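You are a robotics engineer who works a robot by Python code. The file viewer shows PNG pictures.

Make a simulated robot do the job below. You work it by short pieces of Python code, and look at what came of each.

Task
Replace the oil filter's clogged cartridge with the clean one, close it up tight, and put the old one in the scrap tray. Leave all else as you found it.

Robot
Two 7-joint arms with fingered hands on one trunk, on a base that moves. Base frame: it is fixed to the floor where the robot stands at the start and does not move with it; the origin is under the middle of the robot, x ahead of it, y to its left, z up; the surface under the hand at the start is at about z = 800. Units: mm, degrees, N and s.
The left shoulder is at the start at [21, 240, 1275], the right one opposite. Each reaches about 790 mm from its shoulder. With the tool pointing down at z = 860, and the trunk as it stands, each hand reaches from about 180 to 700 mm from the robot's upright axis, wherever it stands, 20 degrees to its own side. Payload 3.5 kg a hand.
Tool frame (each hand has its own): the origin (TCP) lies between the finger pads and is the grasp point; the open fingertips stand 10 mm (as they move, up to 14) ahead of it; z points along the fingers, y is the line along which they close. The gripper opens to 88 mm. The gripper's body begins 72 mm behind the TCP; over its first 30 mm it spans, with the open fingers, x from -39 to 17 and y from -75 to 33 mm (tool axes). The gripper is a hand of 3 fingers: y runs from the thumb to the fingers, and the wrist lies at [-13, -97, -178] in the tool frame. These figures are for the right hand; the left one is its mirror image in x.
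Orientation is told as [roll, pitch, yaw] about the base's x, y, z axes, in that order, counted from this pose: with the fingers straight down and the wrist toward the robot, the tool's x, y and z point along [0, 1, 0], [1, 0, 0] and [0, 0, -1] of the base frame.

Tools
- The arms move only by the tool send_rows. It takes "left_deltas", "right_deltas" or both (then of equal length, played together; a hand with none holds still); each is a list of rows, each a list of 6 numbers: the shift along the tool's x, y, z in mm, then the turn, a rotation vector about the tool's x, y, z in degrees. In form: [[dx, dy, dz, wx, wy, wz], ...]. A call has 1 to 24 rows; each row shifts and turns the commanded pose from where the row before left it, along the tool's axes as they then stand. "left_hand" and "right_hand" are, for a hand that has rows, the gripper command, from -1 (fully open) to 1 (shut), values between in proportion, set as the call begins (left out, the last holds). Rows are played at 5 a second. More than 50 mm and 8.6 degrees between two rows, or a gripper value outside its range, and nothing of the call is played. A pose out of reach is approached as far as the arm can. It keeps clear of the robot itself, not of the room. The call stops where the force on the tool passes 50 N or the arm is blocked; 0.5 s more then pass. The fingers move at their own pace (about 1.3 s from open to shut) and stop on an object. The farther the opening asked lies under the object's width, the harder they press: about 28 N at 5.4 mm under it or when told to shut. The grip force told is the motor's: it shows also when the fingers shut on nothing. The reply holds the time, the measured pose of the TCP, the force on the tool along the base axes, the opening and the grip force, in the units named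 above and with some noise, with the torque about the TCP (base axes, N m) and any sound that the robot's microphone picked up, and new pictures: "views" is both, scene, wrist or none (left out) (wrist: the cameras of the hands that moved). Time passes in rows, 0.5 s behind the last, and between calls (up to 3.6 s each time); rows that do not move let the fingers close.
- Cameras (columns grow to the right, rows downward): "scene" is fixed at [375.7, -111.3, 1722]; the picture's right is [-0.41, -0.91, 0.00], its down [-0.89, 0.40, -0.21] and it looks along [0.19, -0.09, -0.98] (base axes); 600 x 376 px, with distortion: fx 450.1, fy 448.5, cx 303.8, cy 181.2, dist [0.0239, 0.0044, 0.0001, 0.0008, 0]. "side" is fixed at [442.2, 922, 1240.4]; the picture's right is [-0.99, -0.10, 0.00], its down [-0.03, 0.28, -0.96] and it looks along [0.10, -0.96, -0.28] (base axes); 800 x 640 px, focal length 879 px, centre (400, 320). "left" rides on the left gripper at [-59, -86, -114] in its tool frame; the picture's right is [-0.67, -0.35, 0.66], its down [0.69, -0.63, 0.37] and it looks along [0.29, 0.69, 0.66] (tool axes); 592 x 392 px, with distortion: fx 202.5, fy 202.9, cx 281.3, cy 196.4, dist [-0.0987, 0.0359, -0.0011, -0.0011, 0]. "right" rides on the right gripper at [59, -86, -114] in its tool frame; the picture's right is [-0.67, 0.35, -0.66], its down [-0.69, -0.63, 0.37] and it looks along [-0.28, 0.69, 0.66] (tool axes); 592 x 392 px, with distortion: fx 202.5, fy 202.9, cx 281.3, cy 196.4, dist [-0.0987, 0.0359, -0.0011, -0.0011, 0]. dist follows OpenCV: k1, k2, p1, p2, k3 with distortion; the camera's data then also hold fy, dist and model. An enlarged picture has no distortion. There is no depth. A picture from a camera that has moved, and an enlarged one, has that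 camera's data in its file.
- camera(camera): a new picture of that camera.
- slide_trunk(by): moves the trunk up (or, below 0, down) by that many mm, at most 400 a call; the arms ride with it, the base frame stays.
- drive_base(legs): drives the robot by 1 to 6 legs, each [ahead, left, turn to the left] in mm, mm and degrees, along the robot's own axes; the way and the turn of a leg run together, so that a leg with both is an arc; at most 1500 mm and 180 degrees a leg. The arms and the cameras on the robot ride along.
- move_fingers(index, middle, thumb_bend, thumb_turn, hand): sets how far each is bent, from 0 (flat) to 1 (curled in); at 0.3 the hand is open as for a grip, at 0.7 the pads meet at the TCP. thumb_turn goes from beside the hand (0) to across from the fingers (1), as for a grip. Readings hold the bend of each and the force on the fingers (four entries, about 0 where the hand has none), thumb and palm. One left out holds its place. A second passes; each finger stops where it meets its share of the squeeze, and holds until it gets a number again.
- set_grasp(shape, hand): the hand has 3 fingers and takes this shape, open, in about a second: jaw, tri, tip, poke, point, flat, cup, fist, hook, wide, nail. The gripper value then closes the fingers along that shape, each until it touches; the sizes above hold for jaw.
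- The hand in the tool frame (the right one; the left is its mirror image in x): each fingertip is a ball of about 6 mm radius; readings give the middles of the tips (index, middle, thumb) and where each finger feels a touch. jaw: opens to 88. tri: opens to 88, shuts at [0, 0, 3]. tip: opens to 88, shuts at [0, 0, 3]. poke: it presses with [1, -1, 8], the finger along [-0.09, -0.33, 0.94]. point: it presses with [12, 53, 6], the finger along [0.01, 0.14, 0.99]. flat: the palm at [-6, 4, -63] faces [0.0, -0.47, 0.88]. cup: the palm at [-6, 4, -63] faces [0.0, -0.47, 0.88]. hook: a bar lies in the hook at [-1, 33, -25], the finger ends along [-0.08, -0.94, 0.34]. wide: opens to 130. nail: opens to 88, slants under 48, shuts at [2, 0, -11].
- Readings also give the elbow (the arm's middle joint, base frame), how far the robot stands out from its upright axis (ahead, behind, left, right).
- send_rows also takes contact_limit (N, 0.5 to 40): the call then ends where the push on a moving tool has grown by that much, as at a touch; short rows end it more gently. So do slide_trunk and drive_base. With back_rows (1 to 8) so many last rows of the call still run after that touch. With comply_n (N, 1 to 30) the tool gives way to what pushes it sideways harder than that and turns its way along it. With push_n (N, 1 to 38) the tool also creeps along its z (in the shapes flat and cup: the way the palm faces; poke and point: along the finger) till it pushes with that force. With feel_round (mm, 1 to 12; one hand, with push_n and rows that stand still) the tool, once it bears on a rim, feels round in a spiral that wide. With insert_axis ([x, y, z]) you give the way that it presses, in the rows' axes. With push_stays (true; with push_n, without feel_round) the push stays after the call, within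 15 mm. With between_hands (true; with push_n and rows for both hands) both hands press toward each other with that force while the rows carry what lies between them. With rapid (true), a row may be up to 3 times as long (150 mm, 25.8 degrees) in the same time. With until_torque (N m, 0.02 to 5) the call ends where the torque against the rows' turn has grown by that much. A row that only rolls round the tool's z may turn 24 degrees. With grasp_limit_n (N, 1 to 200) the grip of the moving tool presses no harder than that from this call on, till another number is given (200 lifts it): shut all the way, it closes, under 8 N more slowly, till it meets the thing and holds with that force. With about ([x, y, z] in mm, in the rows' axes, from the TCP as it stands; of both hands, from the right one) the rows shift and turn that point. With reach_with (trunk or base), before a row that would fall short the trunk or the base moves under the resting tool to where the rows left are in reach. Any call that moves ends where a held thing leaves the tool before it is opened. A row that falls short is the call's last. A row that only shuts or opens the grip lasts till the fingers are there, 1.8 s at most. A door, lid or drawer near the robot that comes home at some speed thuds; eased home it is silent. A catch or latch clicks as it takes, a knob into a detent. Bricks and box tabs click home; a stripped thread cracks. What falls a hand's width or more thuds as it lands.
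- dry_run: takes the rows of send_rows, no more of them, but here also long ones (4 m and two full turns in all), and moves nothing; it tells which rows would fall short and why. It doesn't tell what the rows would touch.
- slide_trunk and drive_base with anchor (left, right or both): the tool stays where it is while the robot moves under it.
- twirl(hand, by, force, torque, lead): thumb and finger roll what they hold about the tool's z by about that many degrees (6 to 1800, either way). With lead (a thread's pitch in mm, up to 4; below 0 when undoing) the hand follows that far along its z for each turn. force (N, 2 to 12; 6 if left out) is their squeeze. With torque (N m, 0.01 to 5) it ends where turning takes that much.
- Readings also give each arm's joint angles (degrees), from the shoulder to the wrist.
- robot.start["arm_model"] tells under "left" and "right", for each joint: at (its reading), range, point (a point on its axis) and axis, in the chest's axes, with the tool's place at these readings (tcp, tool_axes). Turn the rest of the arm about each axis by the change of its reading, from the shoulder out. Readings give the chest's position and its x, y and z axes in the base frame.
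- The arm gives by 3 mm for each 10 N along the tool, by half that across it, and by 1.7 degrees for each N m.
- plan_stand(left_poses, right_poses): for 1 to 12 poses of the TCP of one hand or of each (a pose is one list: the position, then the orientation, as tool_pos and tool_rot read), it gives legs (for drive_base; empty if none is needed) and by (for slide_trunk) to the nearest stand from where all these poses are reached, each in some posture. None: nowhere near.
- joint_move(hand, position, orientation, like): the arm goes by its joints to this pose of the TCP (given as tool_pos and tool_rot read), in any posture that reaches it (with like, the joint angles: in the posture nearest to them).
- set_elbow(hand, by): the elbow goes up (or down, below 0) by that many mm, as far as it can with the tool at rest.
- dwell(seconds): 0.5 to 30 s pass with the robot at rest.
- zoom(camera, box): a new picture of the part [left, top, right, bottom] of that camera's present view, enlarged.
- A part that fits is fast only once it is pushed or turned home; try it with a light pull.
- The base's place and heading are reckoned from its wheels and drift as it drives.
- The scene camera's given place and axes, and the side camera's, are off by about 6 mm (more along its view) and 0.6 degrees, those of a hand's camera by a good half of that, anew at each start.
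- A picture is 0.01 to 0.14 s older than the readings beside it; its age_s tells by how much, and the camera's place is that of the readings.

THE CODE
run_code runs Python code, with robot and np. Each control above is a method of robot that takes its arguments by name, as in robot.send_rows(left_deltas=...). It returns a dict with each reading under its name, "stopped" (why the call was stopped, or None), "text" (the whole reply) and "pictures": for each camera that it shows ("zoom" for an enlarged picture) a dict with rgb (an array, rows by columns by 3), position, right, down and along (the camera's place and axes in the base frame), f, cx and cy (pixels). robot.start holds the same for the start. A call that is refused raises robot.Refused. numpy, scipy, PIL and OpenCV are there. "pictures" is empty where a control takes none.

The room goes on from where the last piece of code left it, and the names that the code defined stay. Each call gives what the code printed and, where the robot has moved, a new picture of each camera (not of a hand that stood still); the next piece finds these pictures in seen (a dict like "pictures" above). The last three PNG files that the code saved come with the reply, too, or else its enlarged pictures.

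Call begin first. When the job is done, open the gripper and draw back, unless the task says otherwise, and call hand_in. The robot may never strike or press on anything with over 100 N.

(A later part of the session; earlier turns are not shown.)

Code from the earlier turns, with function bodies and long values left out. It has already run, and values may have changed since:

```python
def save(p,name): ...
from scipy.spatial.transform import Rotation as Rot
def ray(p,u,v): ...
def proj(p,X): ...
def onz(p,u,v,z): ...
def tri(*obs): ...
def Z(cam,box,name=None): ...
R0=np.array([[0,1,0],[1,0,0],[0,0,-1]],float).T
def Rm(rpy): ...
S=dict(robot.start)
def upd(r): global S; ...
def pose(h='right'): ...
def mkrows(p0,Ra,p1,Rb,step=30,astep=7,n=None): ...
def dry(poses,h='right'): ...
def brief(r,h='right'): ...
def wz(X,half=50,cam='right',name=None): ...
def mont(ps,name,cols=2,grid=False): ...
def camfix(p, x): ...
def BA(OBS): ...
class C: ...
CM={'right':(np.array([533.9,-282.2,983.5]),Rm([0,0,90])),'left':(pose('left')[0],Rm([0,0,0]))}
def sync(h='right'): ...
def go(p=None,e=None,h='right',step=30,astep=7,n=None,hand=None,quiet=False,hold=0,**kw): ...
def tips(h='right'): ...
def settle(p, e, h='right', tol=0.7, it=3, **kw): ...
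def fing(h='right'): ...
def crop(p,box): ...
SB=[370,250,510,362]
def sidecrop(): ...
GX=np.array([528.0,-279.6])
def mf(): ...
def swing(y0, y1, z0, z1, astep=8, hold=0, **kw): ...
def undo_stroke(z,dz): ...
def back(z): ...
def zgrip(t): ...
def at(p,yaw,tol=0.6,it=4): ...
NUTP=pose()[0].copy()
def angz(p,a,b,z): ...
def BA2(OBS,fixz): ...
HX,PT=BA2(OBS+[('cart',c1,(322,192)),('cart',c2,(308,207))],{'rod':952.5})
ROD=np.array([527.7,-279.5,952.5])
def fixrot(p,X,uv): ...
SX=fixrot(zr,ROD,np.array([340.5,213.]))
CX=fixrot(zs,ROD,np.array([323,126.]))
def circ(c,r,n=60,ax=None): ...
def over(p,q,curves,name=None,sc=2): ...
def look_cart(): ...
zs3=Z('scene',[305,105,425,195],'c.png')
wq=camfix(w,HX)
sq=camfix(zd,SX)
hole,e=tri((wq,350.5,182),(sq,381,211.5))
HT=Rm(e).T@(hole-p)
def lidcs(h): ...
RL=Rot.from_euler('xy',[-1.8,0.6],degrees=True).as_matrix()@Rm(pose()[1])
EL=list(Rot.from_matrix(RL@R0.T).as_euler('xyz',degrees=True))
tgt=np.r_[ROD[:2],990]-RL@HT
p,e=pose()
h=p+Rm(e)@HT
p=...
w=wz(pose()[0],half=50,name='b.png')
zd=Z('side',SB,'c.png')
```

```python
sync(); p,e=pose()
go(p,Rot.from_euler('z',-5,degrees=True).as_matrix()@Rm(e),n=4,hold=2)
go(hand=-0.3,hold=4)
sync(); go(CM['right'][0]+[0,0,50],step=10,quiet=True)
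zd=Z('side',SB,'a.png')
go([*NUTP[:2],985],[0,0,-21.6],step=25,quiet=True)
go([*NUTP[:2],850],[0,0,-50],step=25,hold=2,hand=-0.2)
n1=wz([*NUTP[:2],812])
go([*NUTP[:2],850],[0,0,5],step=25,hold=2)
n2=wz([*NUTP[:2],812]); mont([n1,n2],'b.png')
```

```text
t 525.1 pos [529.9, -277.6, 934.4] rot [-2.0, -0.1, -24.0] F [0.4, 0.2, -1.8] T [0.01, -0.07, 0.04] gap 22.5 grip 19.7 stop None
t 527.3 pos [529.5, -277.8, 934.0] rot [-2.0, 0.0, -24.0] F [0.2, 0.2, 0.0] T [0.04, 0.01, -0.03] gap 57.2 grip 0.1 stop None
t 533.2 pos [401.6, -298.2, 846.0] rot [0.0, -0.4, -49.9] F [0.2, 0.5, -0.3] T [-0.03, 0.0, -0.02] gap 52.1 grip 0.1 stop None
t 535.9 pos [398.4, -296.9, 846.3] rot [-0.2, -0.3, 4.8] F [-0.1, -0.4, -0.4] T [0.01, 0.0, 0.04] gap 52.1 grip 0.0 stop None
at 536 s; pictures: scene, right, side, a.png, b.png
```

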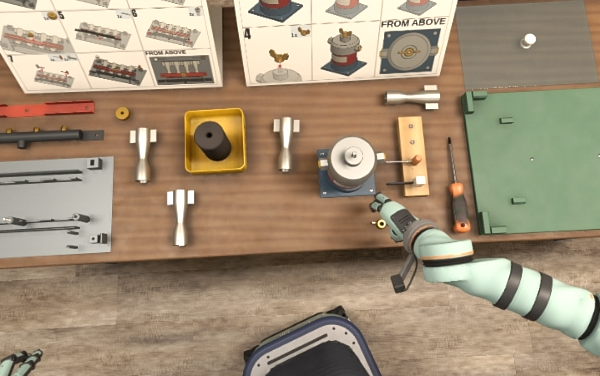

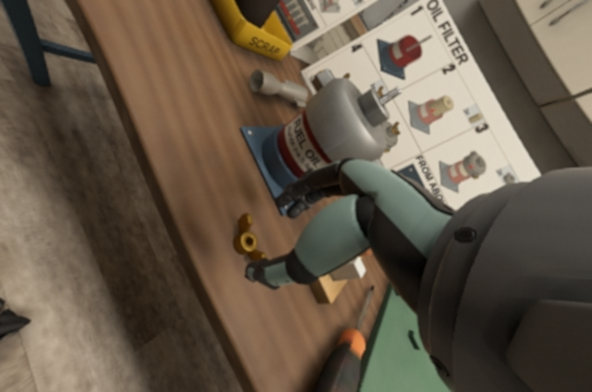

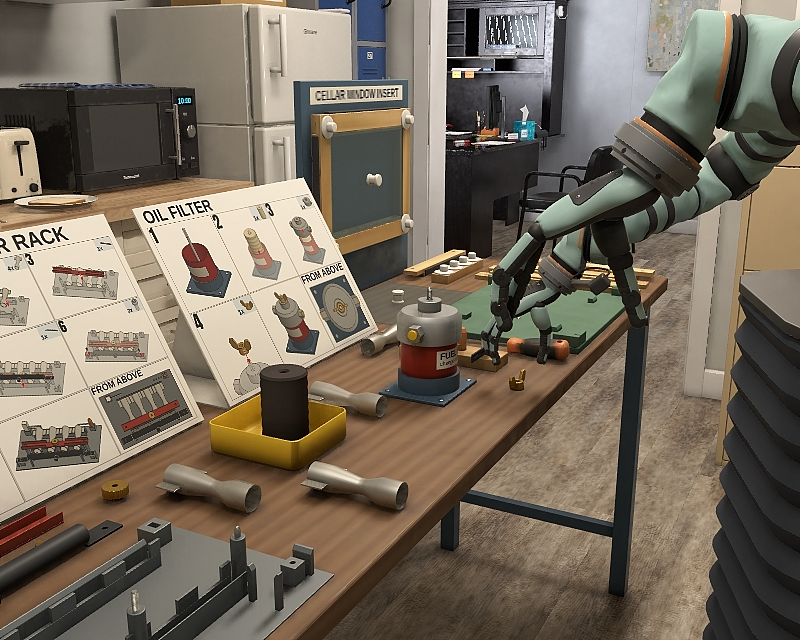

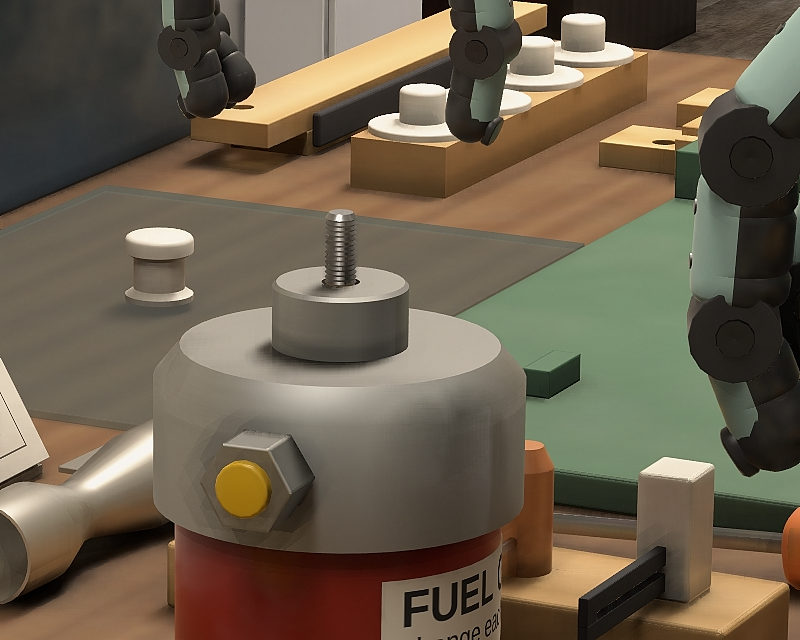

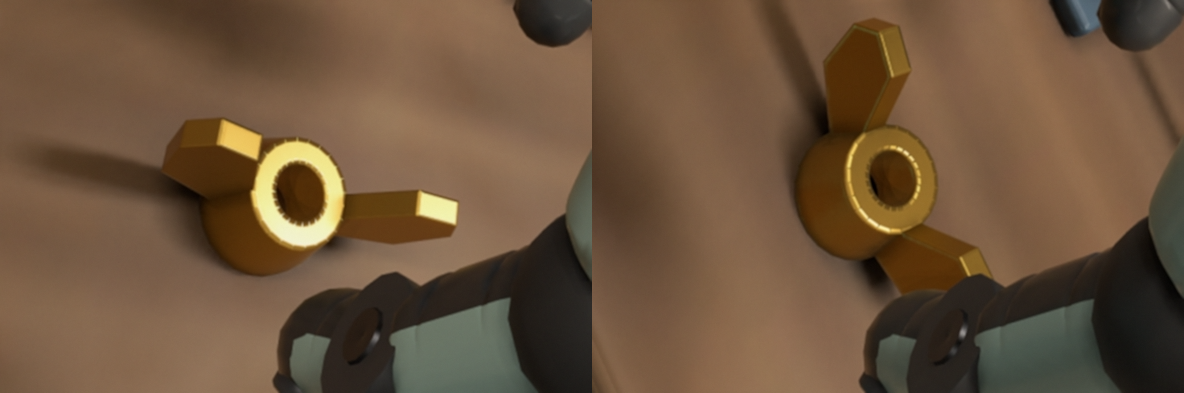

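```python
NH,e=tri((camfix(n1,HX),299,193),(camfix(n2,HX),302,178)); print(NH,e)
wa=angz(camfix(n1,HX),(240,140),(438,208),822.5); print(wa); ny=wa-90
go([*NH[:2],830],[0,0,ny],hand=0.05,step=10,quiet=True)
at(np.r_[NH[:2],825],ny,tol=1,it=1)
go(np.r_[NH[:2],811],step=2,contact_limit=2.5)
at(np.r_[NH[:2],811],ny,tol=0.8,it=3)
go(hand=1,hold=8,grasp_limit_n=14); fing(); print(mf(),S['right_touch'])
w0=wz(pose()[0])
go(CM['right'][0]+[0,0,15],step=4,hold=2); print(mf()); fing()
w=wz(pose()[0]); mont([w0,w],'b.png')
```

```text
[ 398.3 -295.4  813. ] [0.4, 0.4]
62.32794951750473
at [ 397.8 -295.1  824.7] [ -0.1   0.  -27.6]
t 539.8 pos [399.2, -296.3, 812.1] rot [-0.1, 0.0, -27.6] F [0.3, -0.4, 0.3] T [0.01, -0.01, 0.02] gap 40.6 grip 0.2 stop None
at [ 398.1 -295.6  811.4] [  0.3   0.3 -28.1]
t 546.0 pos [398.1, -295.7, 811.3] rot [0.3, 0.3, -28.1] F [0.0, -0.3, 0.0] T [-0.02, 0.02, 0.02] gap 10.5 grip 9.5 stop None
  tips [[8.0, 10.1, 3.4], [-6.0, 8.7, 4.1], [-0.3, -14.0, 2.4]] ff [5.2, 4.5, 0.0, 0.0, 8.8, 0.1] bend [0.66, 0.67, 0.63, 1.0]
[ 0.01 -0.11  0.03] [[6.0, 6.8, 3.2], [-6.4, 6.0, 3.9], [1.7, -11.5, 1.6]]
t 547.3 pos [399.0, -294.4, 826.4] rot [0.3, 0.3, -28.1] F [-0.5, 0.2, -1.0] T [0.04, 0.01, -0.01] gap 10.5 grip 9.6 stop None
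[ 0.49 -0.23 -0.58]
  tips [[8.0, 10.1, 3.4], [-6.0, 8.7, 4.1], [0.2, -13.5, 1.8]] ff [5.6, 4.1, 0.1, 0.0, 9.1, 0.0] bend [0.66, 0.67, 0.63, 1.0]
at 547 s; pictures: scene, right, side, b.png
```

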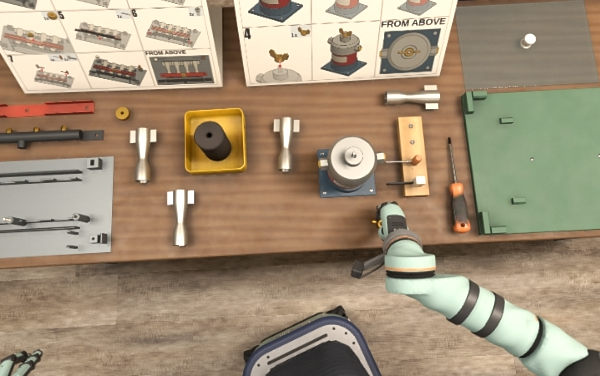

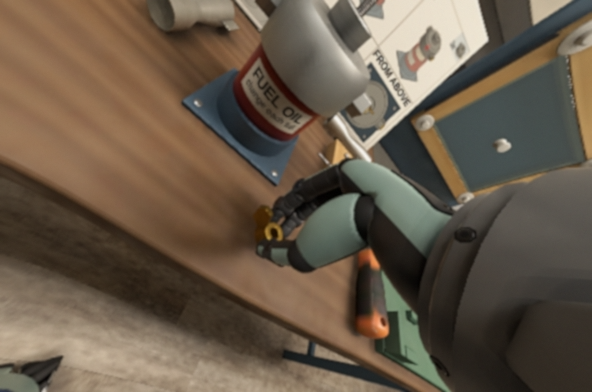

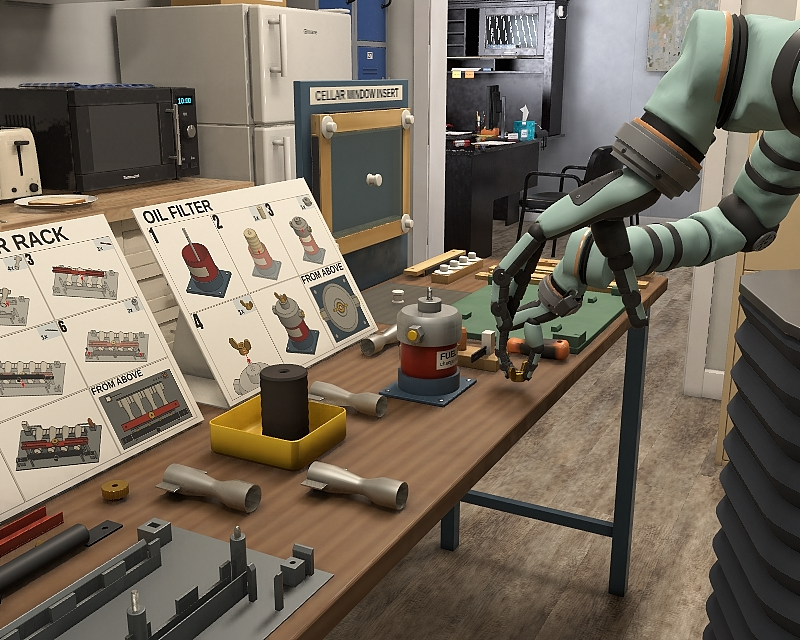

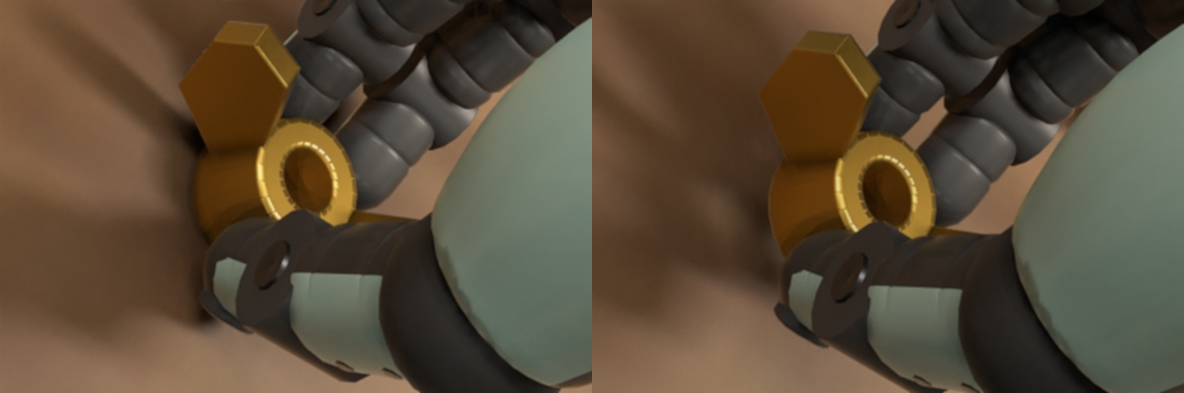

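```python
go([*NH[:2],990],[0,0,-15],step=25,quiet=True)
go([*ROD[:2],990],[0,0,-10],step=20,quiet=True)
at(np.r_[ROD[:2],971],-10,tol=1,it=1); fing()
w=wz(pose()[0]+[0,0,-6],name='b.png')
zd=Z('side',[370,225,504,332],'a.png')
```

```text
at [ 529.  -279.6  970.4] [-0.3  0.  -9.7]
  tips [[7.3, 11.3, 2.7], [-7.3, 9.0, 2.3], [0.2, -14.1, 2.1]] ff [5.9, 4.6, 0.0, 0.0, 9.4, 0.1] bend [0.65, 0.67, 0.63, 1.0]
at 553 s; pictures: scene, right, side, b.png, a.png
```

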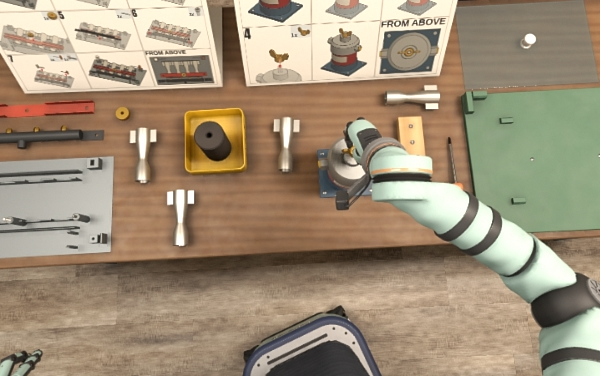

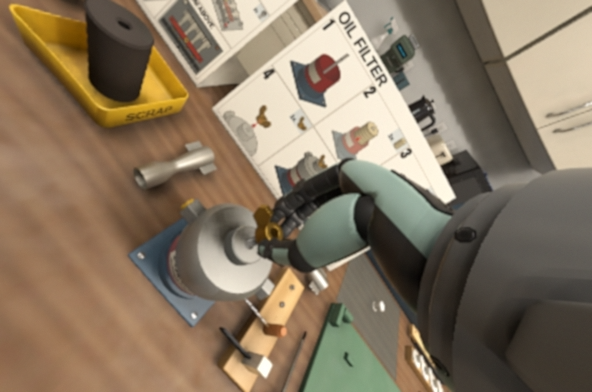

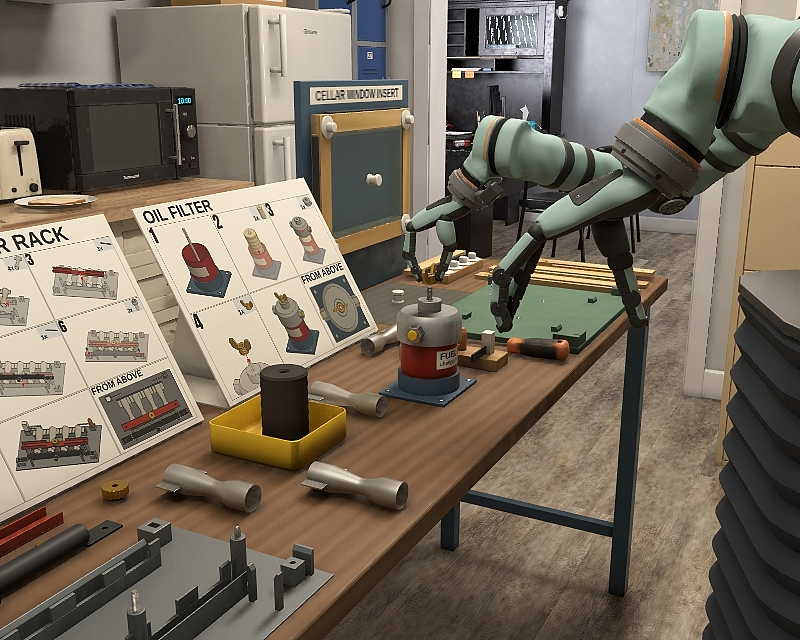

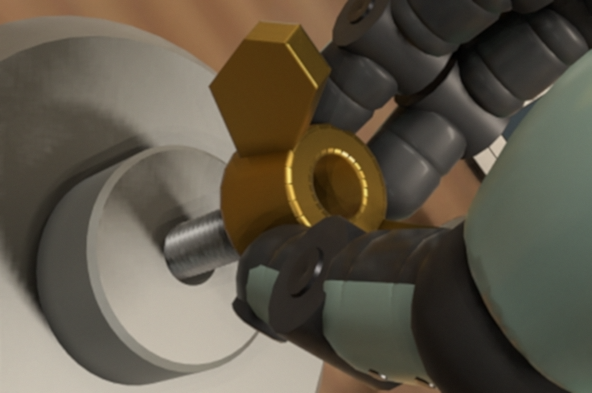

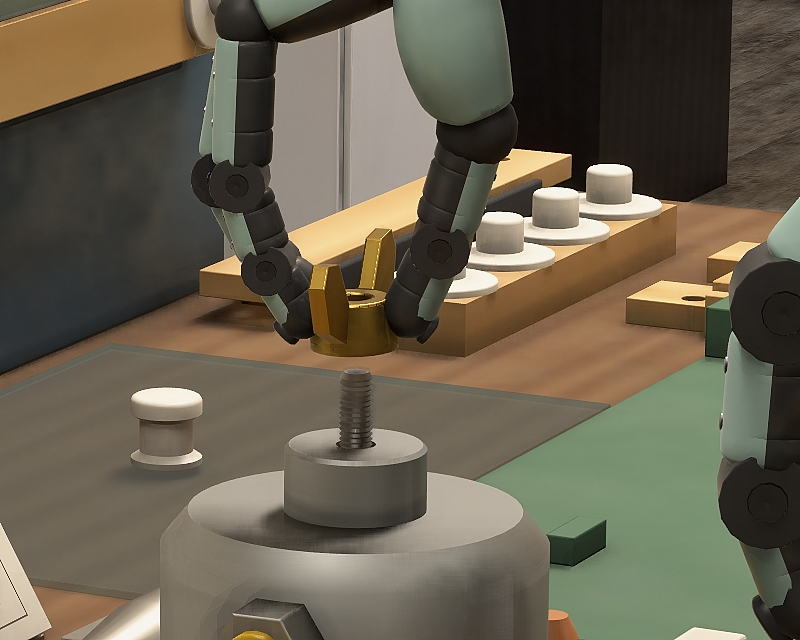

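```python
wq=camfix(w,HX); sq=camfix(zd,SX)
nh,e=tri((wq,338,184),(sq,353.5,297)); print(nh,e,pose())
p,e=pose(); NT=Rm(e).T@(nh-p); print(NT)
tgt=np.r_[ROD[:2],967.5]-Rm([0,0,-10])@NT
at(tgt,-10,tol=0.6,it=3)
z1=sidecrop()
r=go(np.r_[tgt[:2],949],[0,0,-10],step=1,contact_limit=2.5)
go(hold=3); print(mf()); fing()
mont([z1,sidecrop()],'a.png'); w=wz(pose()[0]+[0,0,-6],name='b.png')
```

```text
[ 528.4 -279.6  970.7] [0.0, 0.0] (array([ 529. , -279.6,  970.4]), array([-0.3,  0. , -9.7]))
[-0.1  -0.59 -0.3 ]
at [ 528.7 -279.9  967.3] [  0.3   0.  -10. ]
t 557.9 pos [528.7, -279.7, 961.5] rot [0.3, 0.0, -10.0] F [-1.3, -1.9, -1.8] T [0.0, -0.06, -0.02] gap 9.9 grip 9.7 stop stopped in row 7 (right hand): the force on the tool changed by as much as was asked; the commanded pose now lies on the row's line, as far along as the tool got
t 558.7 pos [528.7, -279.7, 961.6] rot [0.3, 0.0, -10.0] F [-0.5, -0.4, -0.8] T [-0.02, 0.03, -0.02] gap 9.9 grip 9.6 stop None
[-0.86 -1.44 -0.84]
  tips [[7.3, 11.3, 2.7], [-7.3, 9.0, 2.3], [-0.3, -13.9, 3.1]] ff [5.1, 4.7, 0.1, 0.1, 9.3, 0.1] bend [0.65, 0.67, 0.64, 1.0]
at 559 s; pictures: scene, right, side, a.png, b.png
```

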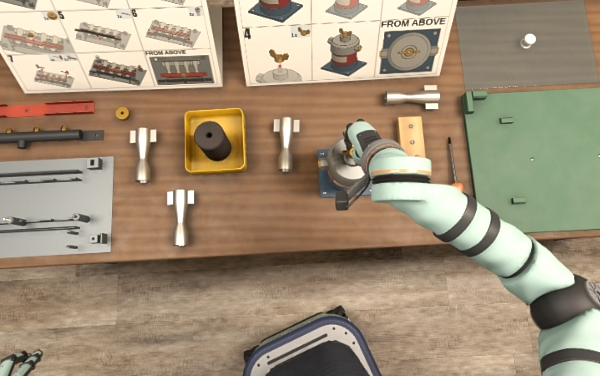

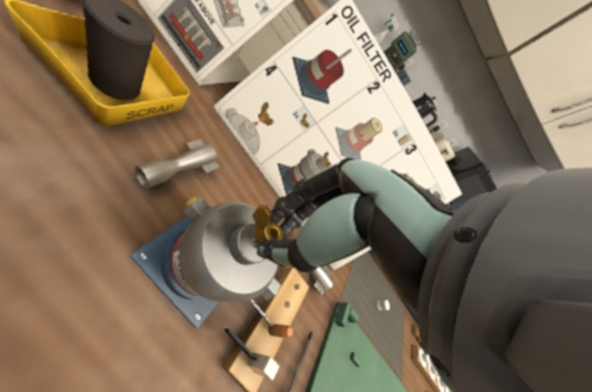

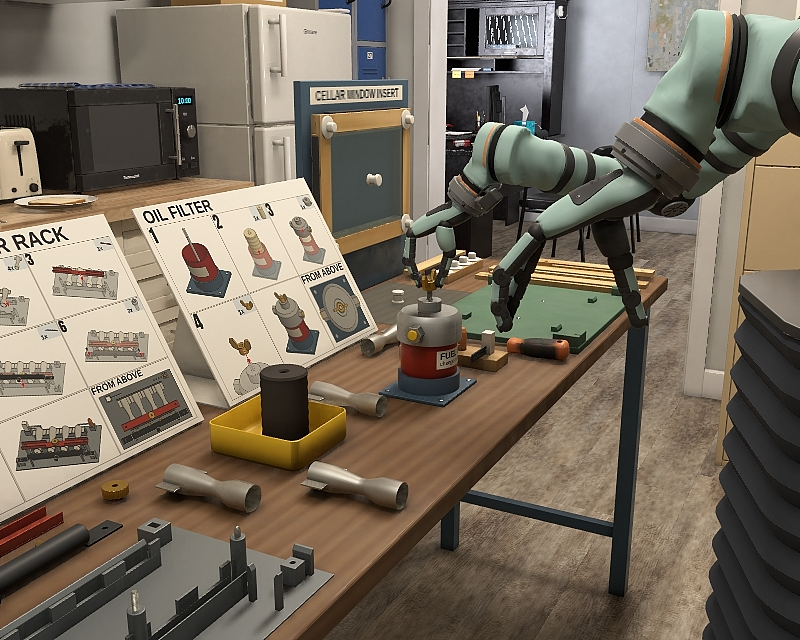

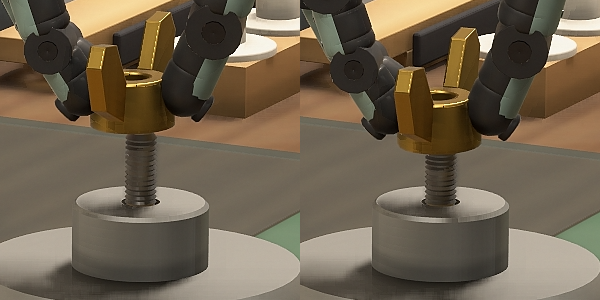

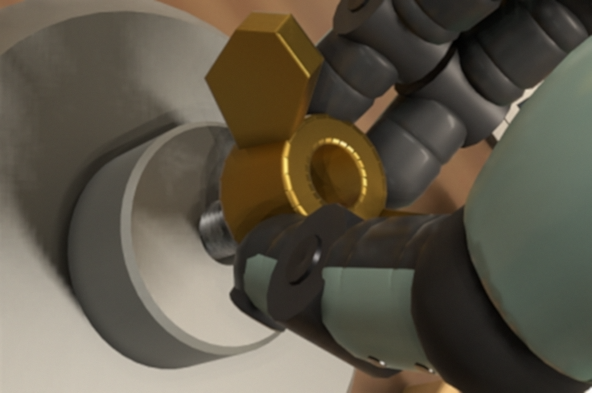

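```python
ims=[]
for k in range(6):
    f=mf(); sync(); p=pose()[0]
    xy=p[:2]+np.clip(f[:2]*0.4,-1,1)
    r=go(np.r_[xy,max(p[2]-4,950)],[0,0,-10],step=1,contact_limit=4,quiet=True)
    go(hold=3,quiet=True); print(mf(),pose()[0],bool(r['stopped'])); ims.append(sidecrop())
    if pose()[0][2]<952.8: break
fing(); mont(ims,'a.png',cols=3); w=wz(pose()[0]+[0,0,-6],name='b.png')
```

```text
[-0.1  -0.16 -0.23] [ 526.3 -279.7  958.6] False
[-0.86 -1.53 -0.15] [ 526.9 -279.9  954. ] False
[-0.94 -1.25  1.48] [ 528.3 -280.9  953.1] False
[-1.88 -1.16  0.66] [ 528.7 -281.   952.9] True
[-0.56 -2.03  2.66] [ 528.4 -281.3  952.7] True
  tips [[7.2, 11.2, 2.6], [-8.4, 8.7, 3.8], [0.0, -13.4, 1.8]] ff [8.8, 5.3, 0.0, 0.0, 13.6, 0.1] bend [0.65, 0.67, 0.63, 1.0]
at 571 s; pictures: scene, right, side, a.png, b.png
```

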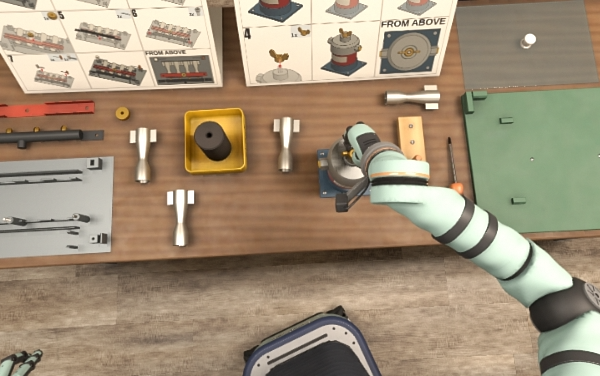

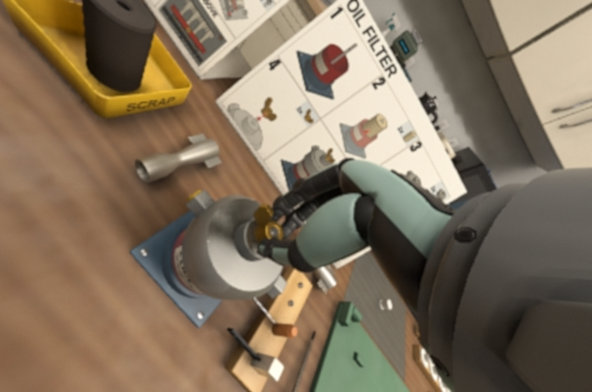

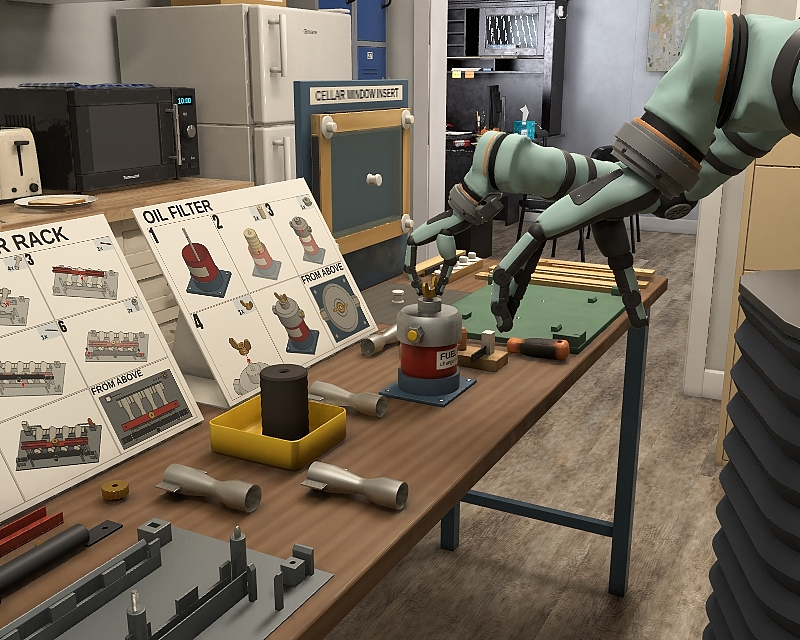

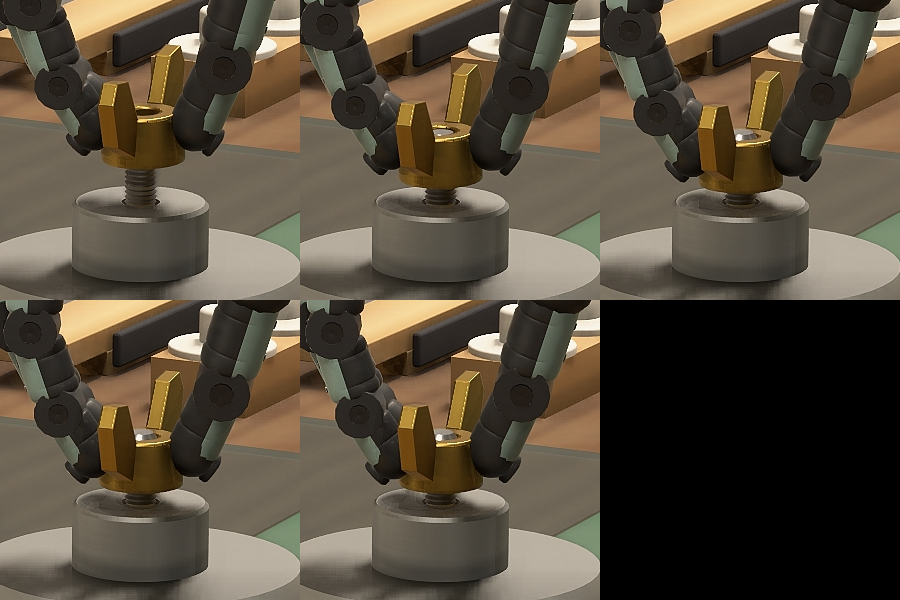

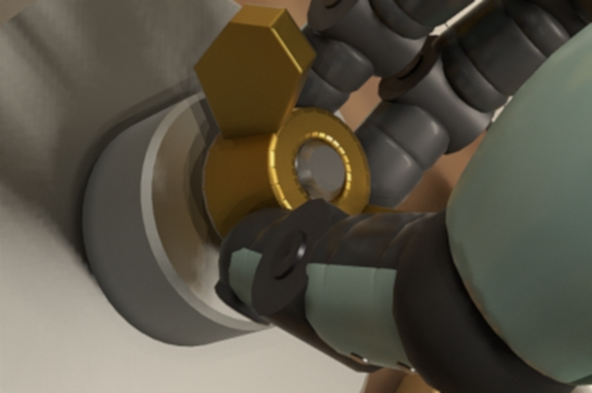

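```python
def turn(deg,astep=6,dz=0,hold=3,**kw):
    # deg: about base z (negative = clockwise from above)
    n=int(np.ceil(abs(deg)/astep))
    rows=[[0,0,-dz/n,0,0,-deg/n]]*n
    for i in range(0,n,24):
        r=upd(robot.send_rows(right_deltas=rows[i:i+24],**kw))
        if r['stopped']: break
    st=r['stopped']; brief(r)
    if hold:
        r=upd(robot.send_rows(right_deltas=[[0]*6]*hold))
    sync(); return st
def reopen(y1,z):
    y0=pose()[1][2]
    sync(); go(hand=-0.5,hold=3,quiet=True); sync()
    im=None
    if y0<-20<y1:
        go(np.r_[GX,z],[0,0,-20],astep=8,quiet=True); im=sidecrop()
    go(np.r_[GX,z],[0,0,y1],astep=8,quiet=True)
    at(np.r_[GX,z],y1,tol=1.0,it=2)
    return im
turn(-100,astep=5,push_n=3,until_torque=0.25); print(mf()); fing()
ims=[reopen(70,950.5)]
go(hand=1,hold=6,grasp_limit_n=15); fing()
turn(-180,astep=7.5,push_n=3,until_torque=0.25); print(mf()); fing()
ims.append(reopen(70,950))
mont(ims,'a.png',cols=4); w=wz([*GX,948],name='b.png')
```

```text
t 575.6 pos [525.4, -278.2, 950.0] rot [0.2, -0.1, -109.7] F [-8.0, 2.0, 0.8] T [-0.04, 0.04, 0.04] gap 9.8 grip 14.6 stop None
[-8.45  2.16  0.82]
  tips [[7.2, 11.2, 2.6], [-6.8, 9.2, 2.3], [1.2, -12.7, 1.9]] ff [9.8, 7.7, 0.0, 0.1, 16.1, 0.0] bend [0.66, 0.67, 0.63, 1.0]
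at [ 529.1 -278.9  952.6] [-0.3 -0.2 69.7]
t 590.6 pos [530.3, -278.1, 951.5] rot [-0.3, -0.3, 69.7] F [1.3, 1.6, 0.3] T [0.04, -0.03, 0.02] gap 8.9 grip 15.5 stop None
  tips [[7.3, 11.3, 4.2], [-8.1, 8.4, 3.0], [-0.5, -12.3, 2.5]] ff [9.2, 8.2, 0.1, 0.0, 13.7, 0.0] bend [0.65, 0.68, 0.63, 1.0]
t 595.8 pos [526.0, -280.1, 948.6] rot [0.6, 0.0, -110.3] F [-11.4, -0.5, 2.4] T [-0.11, 0.08, 0.03] gap 8.9 grip 14.9 stop None
[-11.16  -1.32   2.17]
  tips [[8.8, 9.2, 2.7], [-7.6, 8.2, 3.6], [-5.2, -11.8, 1.2]] ff [9.5, 11.5, 0.1, 0.0, 15.1, 0.1] bend [0.67, 0.68, 0.62, 1.0]
at [ 528.2 -281.1  949.8] [ 0.3 -0.1 70.2]
at 607 s; pictures: scene, right, side, a.png, b.png
```

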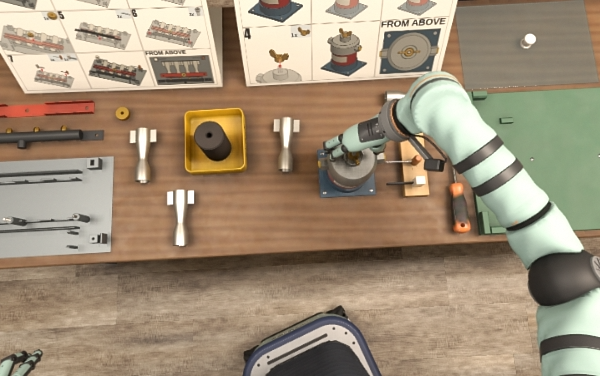

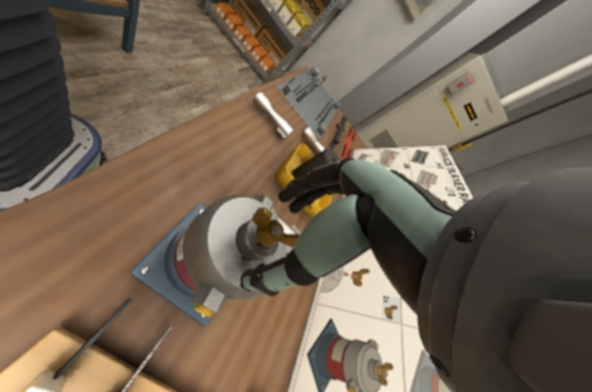

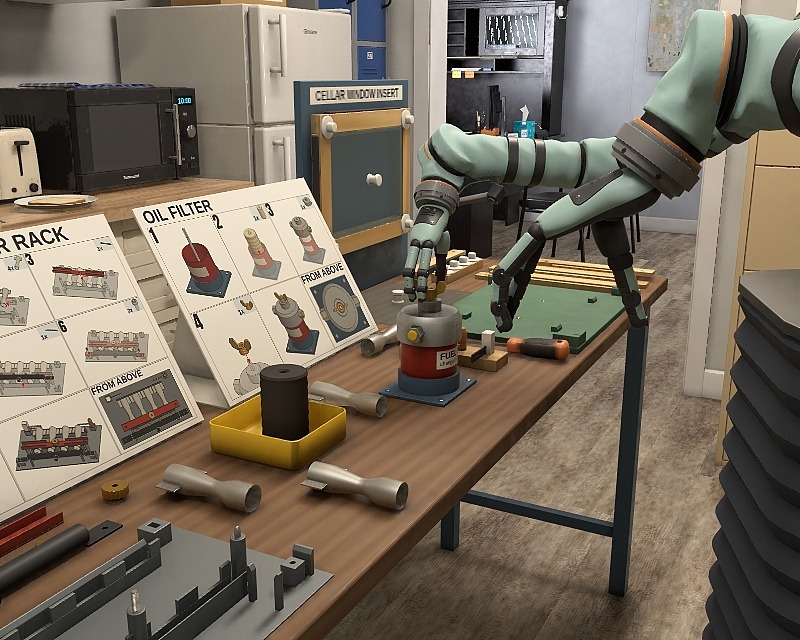

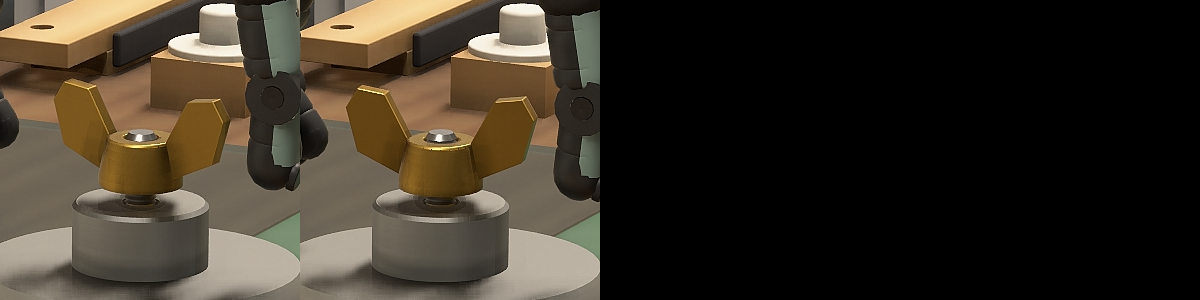

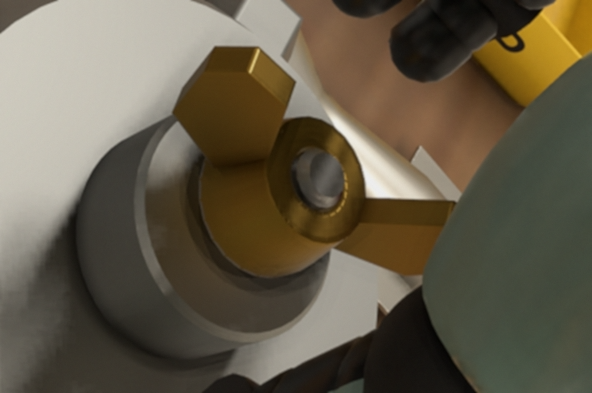

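```python
def turn(deg,astep=7.5,dz=0,hold=3,**kw):
    n=int(np.ceil(abs(deg)/astep))
    p,e=pose(); ab=Rm(e).T@np.r_[ROD[:2]-p[:2],0]
    rows=[[0,0,-dz/n,0,0,-deg/n]]*n
    r=upd(robot.send_rows(right_deltas=rows,about=[float(x) for x in ab],**kw))
    st=r['stopped']; brief(r)
    if hold: r=upd(robot.send_rows(right_deltas=[[0]*6]*hold))
    sync(); return st
rise=4.3; ims=[]
for k in range(5):
    sync(); go(hand=1,hold=6,grasp_limit_n=15); fing()
    st=turn(-180,dz=-0.63,until_torque=0.2); print(mf()); fing(); rise-=0.63
    if st: break
    ims.append(reopen(70,max(947.3,946+rise)))
mont(ims,'a.png',cols=5); w=wz([*GX,948],name='b.png')
```

```text
t 610.6 pos [528.8, -279.3, 949.9] rot [0.4, -0.2, 70.1] F [4.2, 1.7, -0.1] T [0.05, -0.07, 0.04] gap 9.5 grip 15.0 stop None
  tips [[8.6, 10.1, 4.2], [-8.4, 9.3, 2.8], [-1.3, -12.5, 2.3]] ff [9.6, 7.0, 0.0, 0.0, 12.1, 0.0] bend [0.64, 0.67, 0.64, 1.0]
t 616.0 pos [525.7, -279.7, 951.7] rot [-0.5, 0.0, -110.2] F [-0.9, 1.3, 0.5] T [-0.03, 0.01, 0.04] gap 9.5 grip 15.1 stop None
[-1.21  1.38  0.21]
  tips [[7.1, 10.5, 2.8], [-7.1, 10.4, 4.1], [-1.3, -12.5, 2.3]] ff [9.0, 7.4, 0.0, 0.0, 14.4, 0.0] bend [0.66, 0.66, 0.63, 1.0]
at [ 529.4 -281.9  950.8] [-0.4  0.1 70.1]
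t 630.4 pos [529.3, -281.4, 950.7] rot [-0.4, 0.2, 70.1] F [-0.7, 1.1, -0.2] T [0.02, -0.05, 0.01] gap 12.0 grip 11.1 stop None
  tips [[7.3, 12.6, 2.9], [-7.2, 10.3, 3.8], [1.2, -11.9, 2.2]] ff [5.3, 8.0, 0.0, 0.0, 9.9, 0.0] bend [0.63, 0.66, 0.64, 1.0]
t 635.8 pos [525.5, -277.1, 951.8] rot [0.3, -0.1, -109.9] F [5.0, -3.0, -0.5] T [-0.04, 0.02, 0.06] gap 12.2 grip 14.7 stop None
[ 5.23 -2.27 -0.21]
  tips [[7.3, 12.6, 2.9], [-8.0, 9.6, 3.5], [1.3, -12.2, 2.3]] ff [6.2, 7.6, 0.1, 0.0, 12.3, 0.0] bend [0.64, 0.66, 0.64, 1.0]
at [ 527.7 -279.3  950.1] [ 0.  -0.1 70.3]
t 650.7 pos [526.9, -277.7, 949.6] rot [0.0, -0.1, 70.3] F [0.5, 1.4, 0.1] T [0.07, -0.01, 0.0] gap 9.9 grip 14.6 stop None
  tips [[6.7, 9.1, 3.6], [-6.9, 10.1, 2.4], [0.3, -13.8, 2.1]] ff [9.6, 8.9, 0.1, 0.0, 13.3, 0.0] bend [0.66, 0.67, 0.63, 1.0]
t 655.9 pos [528.0, -281.6, 949.4] rot [0.5, -0.3, -109.9] F [-5.9, 5.6, 0.3] T [0.02, 0.05, 0.05] gap 8.9 grip 15.2 stop None
[-5.33  5.17 -0.02]
  tips [[8.6, 5.5, 2.9], [-8.3, 8.9, 3.2], [-0.6, -15.0, 1.6]] ff [4.8, 7.3, 0.1, 0.0, 14.5, 0.0] bend [0.7, 0.67, 0.62, 1.0]
at [ 526.8 -282.   948.4] [ 0.   0.2 69.8]
t 671.0 pos [526.3, -281.7, 948.1] rot [0.0, 0.2, 69.9] F [-1.2, 0.7, 0.2] T [0.02, 0.02, 0.03] gap 13.4 grip 14.9 stop None
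  tips [[6.8, 13.0, 2.9], [-7.2, 13.8, 1.8], [0.3, -11.5, 2.4]] ff [6.2, 5.9, 0.0, 0.0, 12.1, 0.1] bend [0.64, 0.64, 0.66, 1.0]
t 676.2 pos [529.6, -276.1, 948.6] rot [0.3, -0.4, -110.2] F [-4.8, 0.4, -0.3] T [-0.04, 0.06, 0.03] gap 13.5 grip 14.9 stop None
[-3.79  0.53  0.21]
  tips [[8.7, 13.1, 3.4], [-8.3, 14.4, 2.3], [1.2, -9.7, 2.7]] ff [6.3, 9.5, 0.0, 0.2, 12.0, 0.1] bend [0.65, 0.63, 0.66, 1.0]
at [ 527.9 -280.2  948.5] [ 0.1  0.1 69.6]
t 690.4 pos [527.8, -279.7, 948.4] rot [0.2, 0.2, 69.7] F [-2.0, 0.1, 0.0] T [0.0, -0.01, 0.05] gap 12.5 grip 10.9 stop None
  tips [[7.9, 10.5, 2.6], [-7.8, 11.1, 4.3], [-0.1, -13.7, 1.9]] ff [4.6, 4.5, 0.0, 0.0, 9.1, 0.0] bend [0.65, 0.66, 0.63, 1.0]
t 695.6 pos [526.6, -278.8, 947.0] rot [0.0, -0.3, -110.5] F [-0.9, -3.1, 1.4] T [-0.05, 0.02, 0.03] gap 10.4 grip 15.1 stop None
[-0.53 -3.4   0.86]
  tips [[8.3, 9.3, 3.5], [-6.6, 12.1, 3.3], [0.4, -12.7, 2.7]] ff [11.8, 11.1, 0.0, 0.1, 12.5, 0.1] bend [0.66, 0.65, 0.64, 1.0]
at [ 527.9 -280.1  947.9] [ 0.1  0.2 69.6]
at 705 s; pictures: scene, side, a.png, b.png
```

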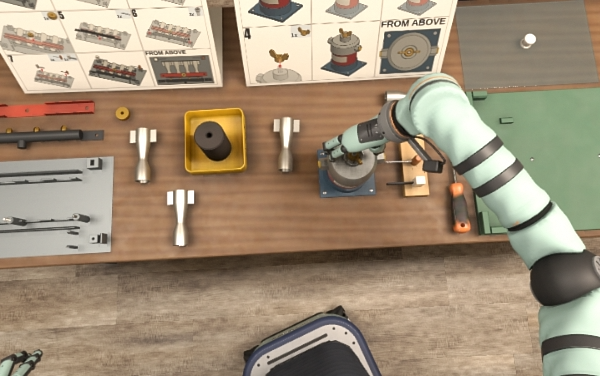

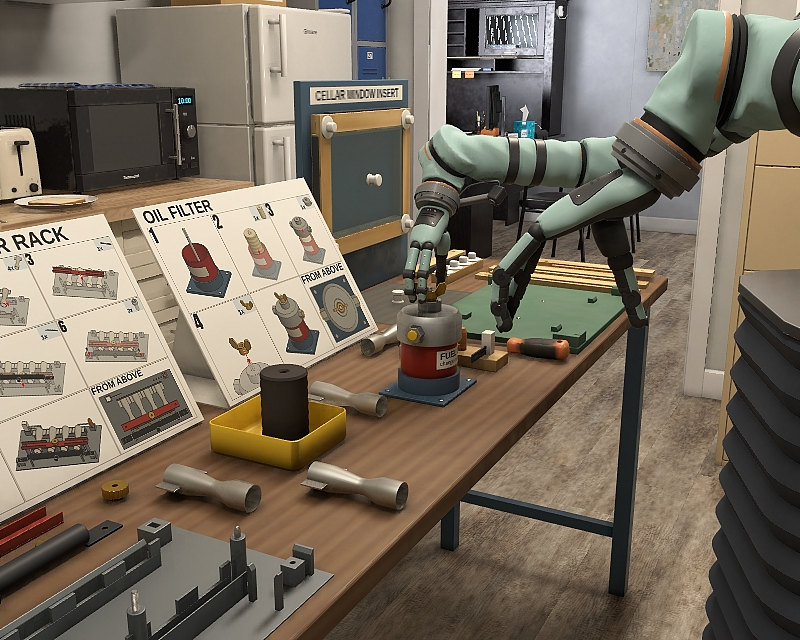

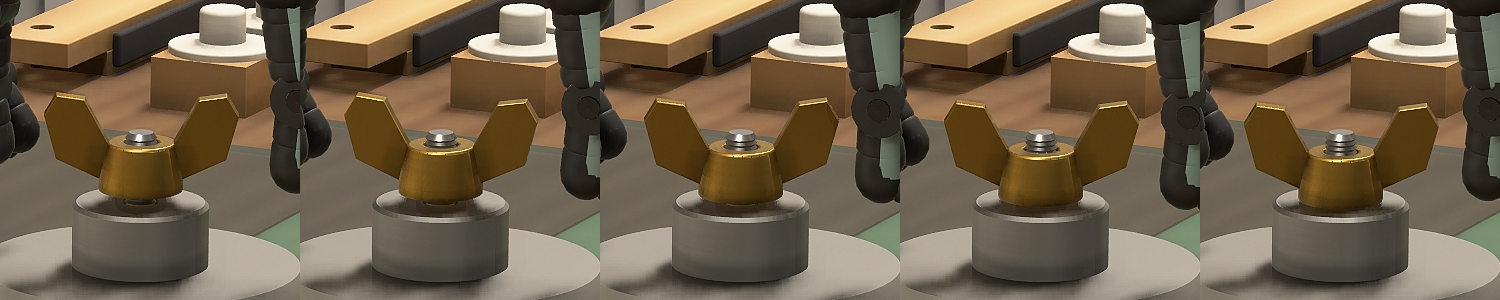

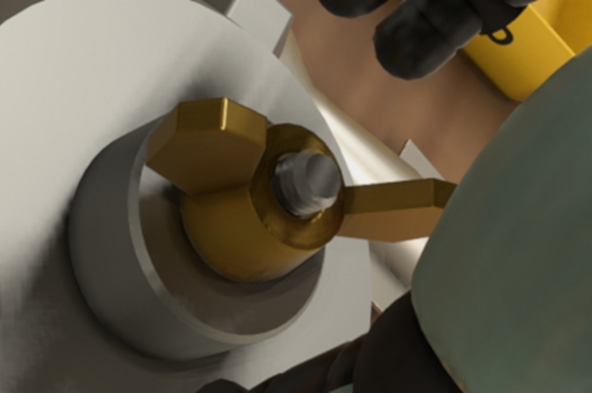

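```python
wq=camfix(w,HX)
a=onz(wq,245,114,958.5); print(a, np.degrees(np.arctan2(*(a[:2]-ROD[:2])[::-1])))
at(np.r_[GX,947.3],88,tol=0.9,it=3)
go(hand=1,hold=7,grasp_limit_n=22); fing(); print(S['right_touch'])
st=turn(-90,astep=5,dz=-0.3,until_torque=0.15); print(mf(),S['right_wrist_torque']); fing()
ims=[sidecrop()]
if not st:
    st=turn(-90,astep=4,dz=-0.3,until_torque=0.15); print(mf(),S['right_wrist_torque']); fing()
    ims.append(sidecrop())
mont(ims,'a.png',cols=4); w=wz([*GX,948],name='b.png')
```

```text
[ 510.11 -279.8   958.5 ] -179.009962851946
at [ 527.1 -278.5  947.2] [ 0.4 -0.2 87.8]
t 712.4 pos [527.5, -278.2, 947.6] rot [0.3, -0.2, 87.8] F [0.9, 1.0, 0.3] T [0.09, -0.06, -0.03] gap 9.0 grip 22.2 stop None
  tips [[9.2, 7.9, 3.3], [-7.4, 9.9, 3.1], [-1.5, -12.8, 2.0]] ff [10.6, 13.8, 0.0, 0.0, 16.2, 0.0] bend [0.68, 0.67, 0.63, 1.0]
[[6.0, 6.2, 3.1], [-4.9, 7.7, 6.7], [-2.1, -9.6, 2.1]]
t 716.5 pos [528.2, -279.4, 947.9] rot [-0.2, 0.0, -2.2] F [1.1, -2.0, 0.7] T [-0.07, -0.1, 0.03] gap 7.4 grip 21.5 stop None
[ 1.67 -1.23  0.83] [-0.03, -0.1, 0.04]
  tips [[7.0, 7.5, 3.2], [-8.5, 8.9, 2.4], [1.0, -13.2, 2.4]] ff [16.3, 12.5, 0.0, 0.1, 19.2, 0.0] bend [0.67, 0.68, 0.62, 1.0]
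t 722.3 pos [528.5, -280.0, 947.1] rot [-0.3, 0.1, -91.8] F [1.7, -3.2, 0.5] T [-0.03, 0.03, 0.07] gap 8.6 grip 21.6 stop None
[ 2.62 -3.41 -0.02] [-0.06, -0.02, 0.05]
  tips [[2.1, 9.2, 2.7], [-6.7, 10.1, 2.3], [1.6, -12.7, 2.1]] ff [19.3, 13.1, 0.0, 0.0, 19.6, 0.1] bend [0.67, 0.66, 0.63, 1.0]
at 723 s; pictures: scene, right, side, a.png, b.png
```

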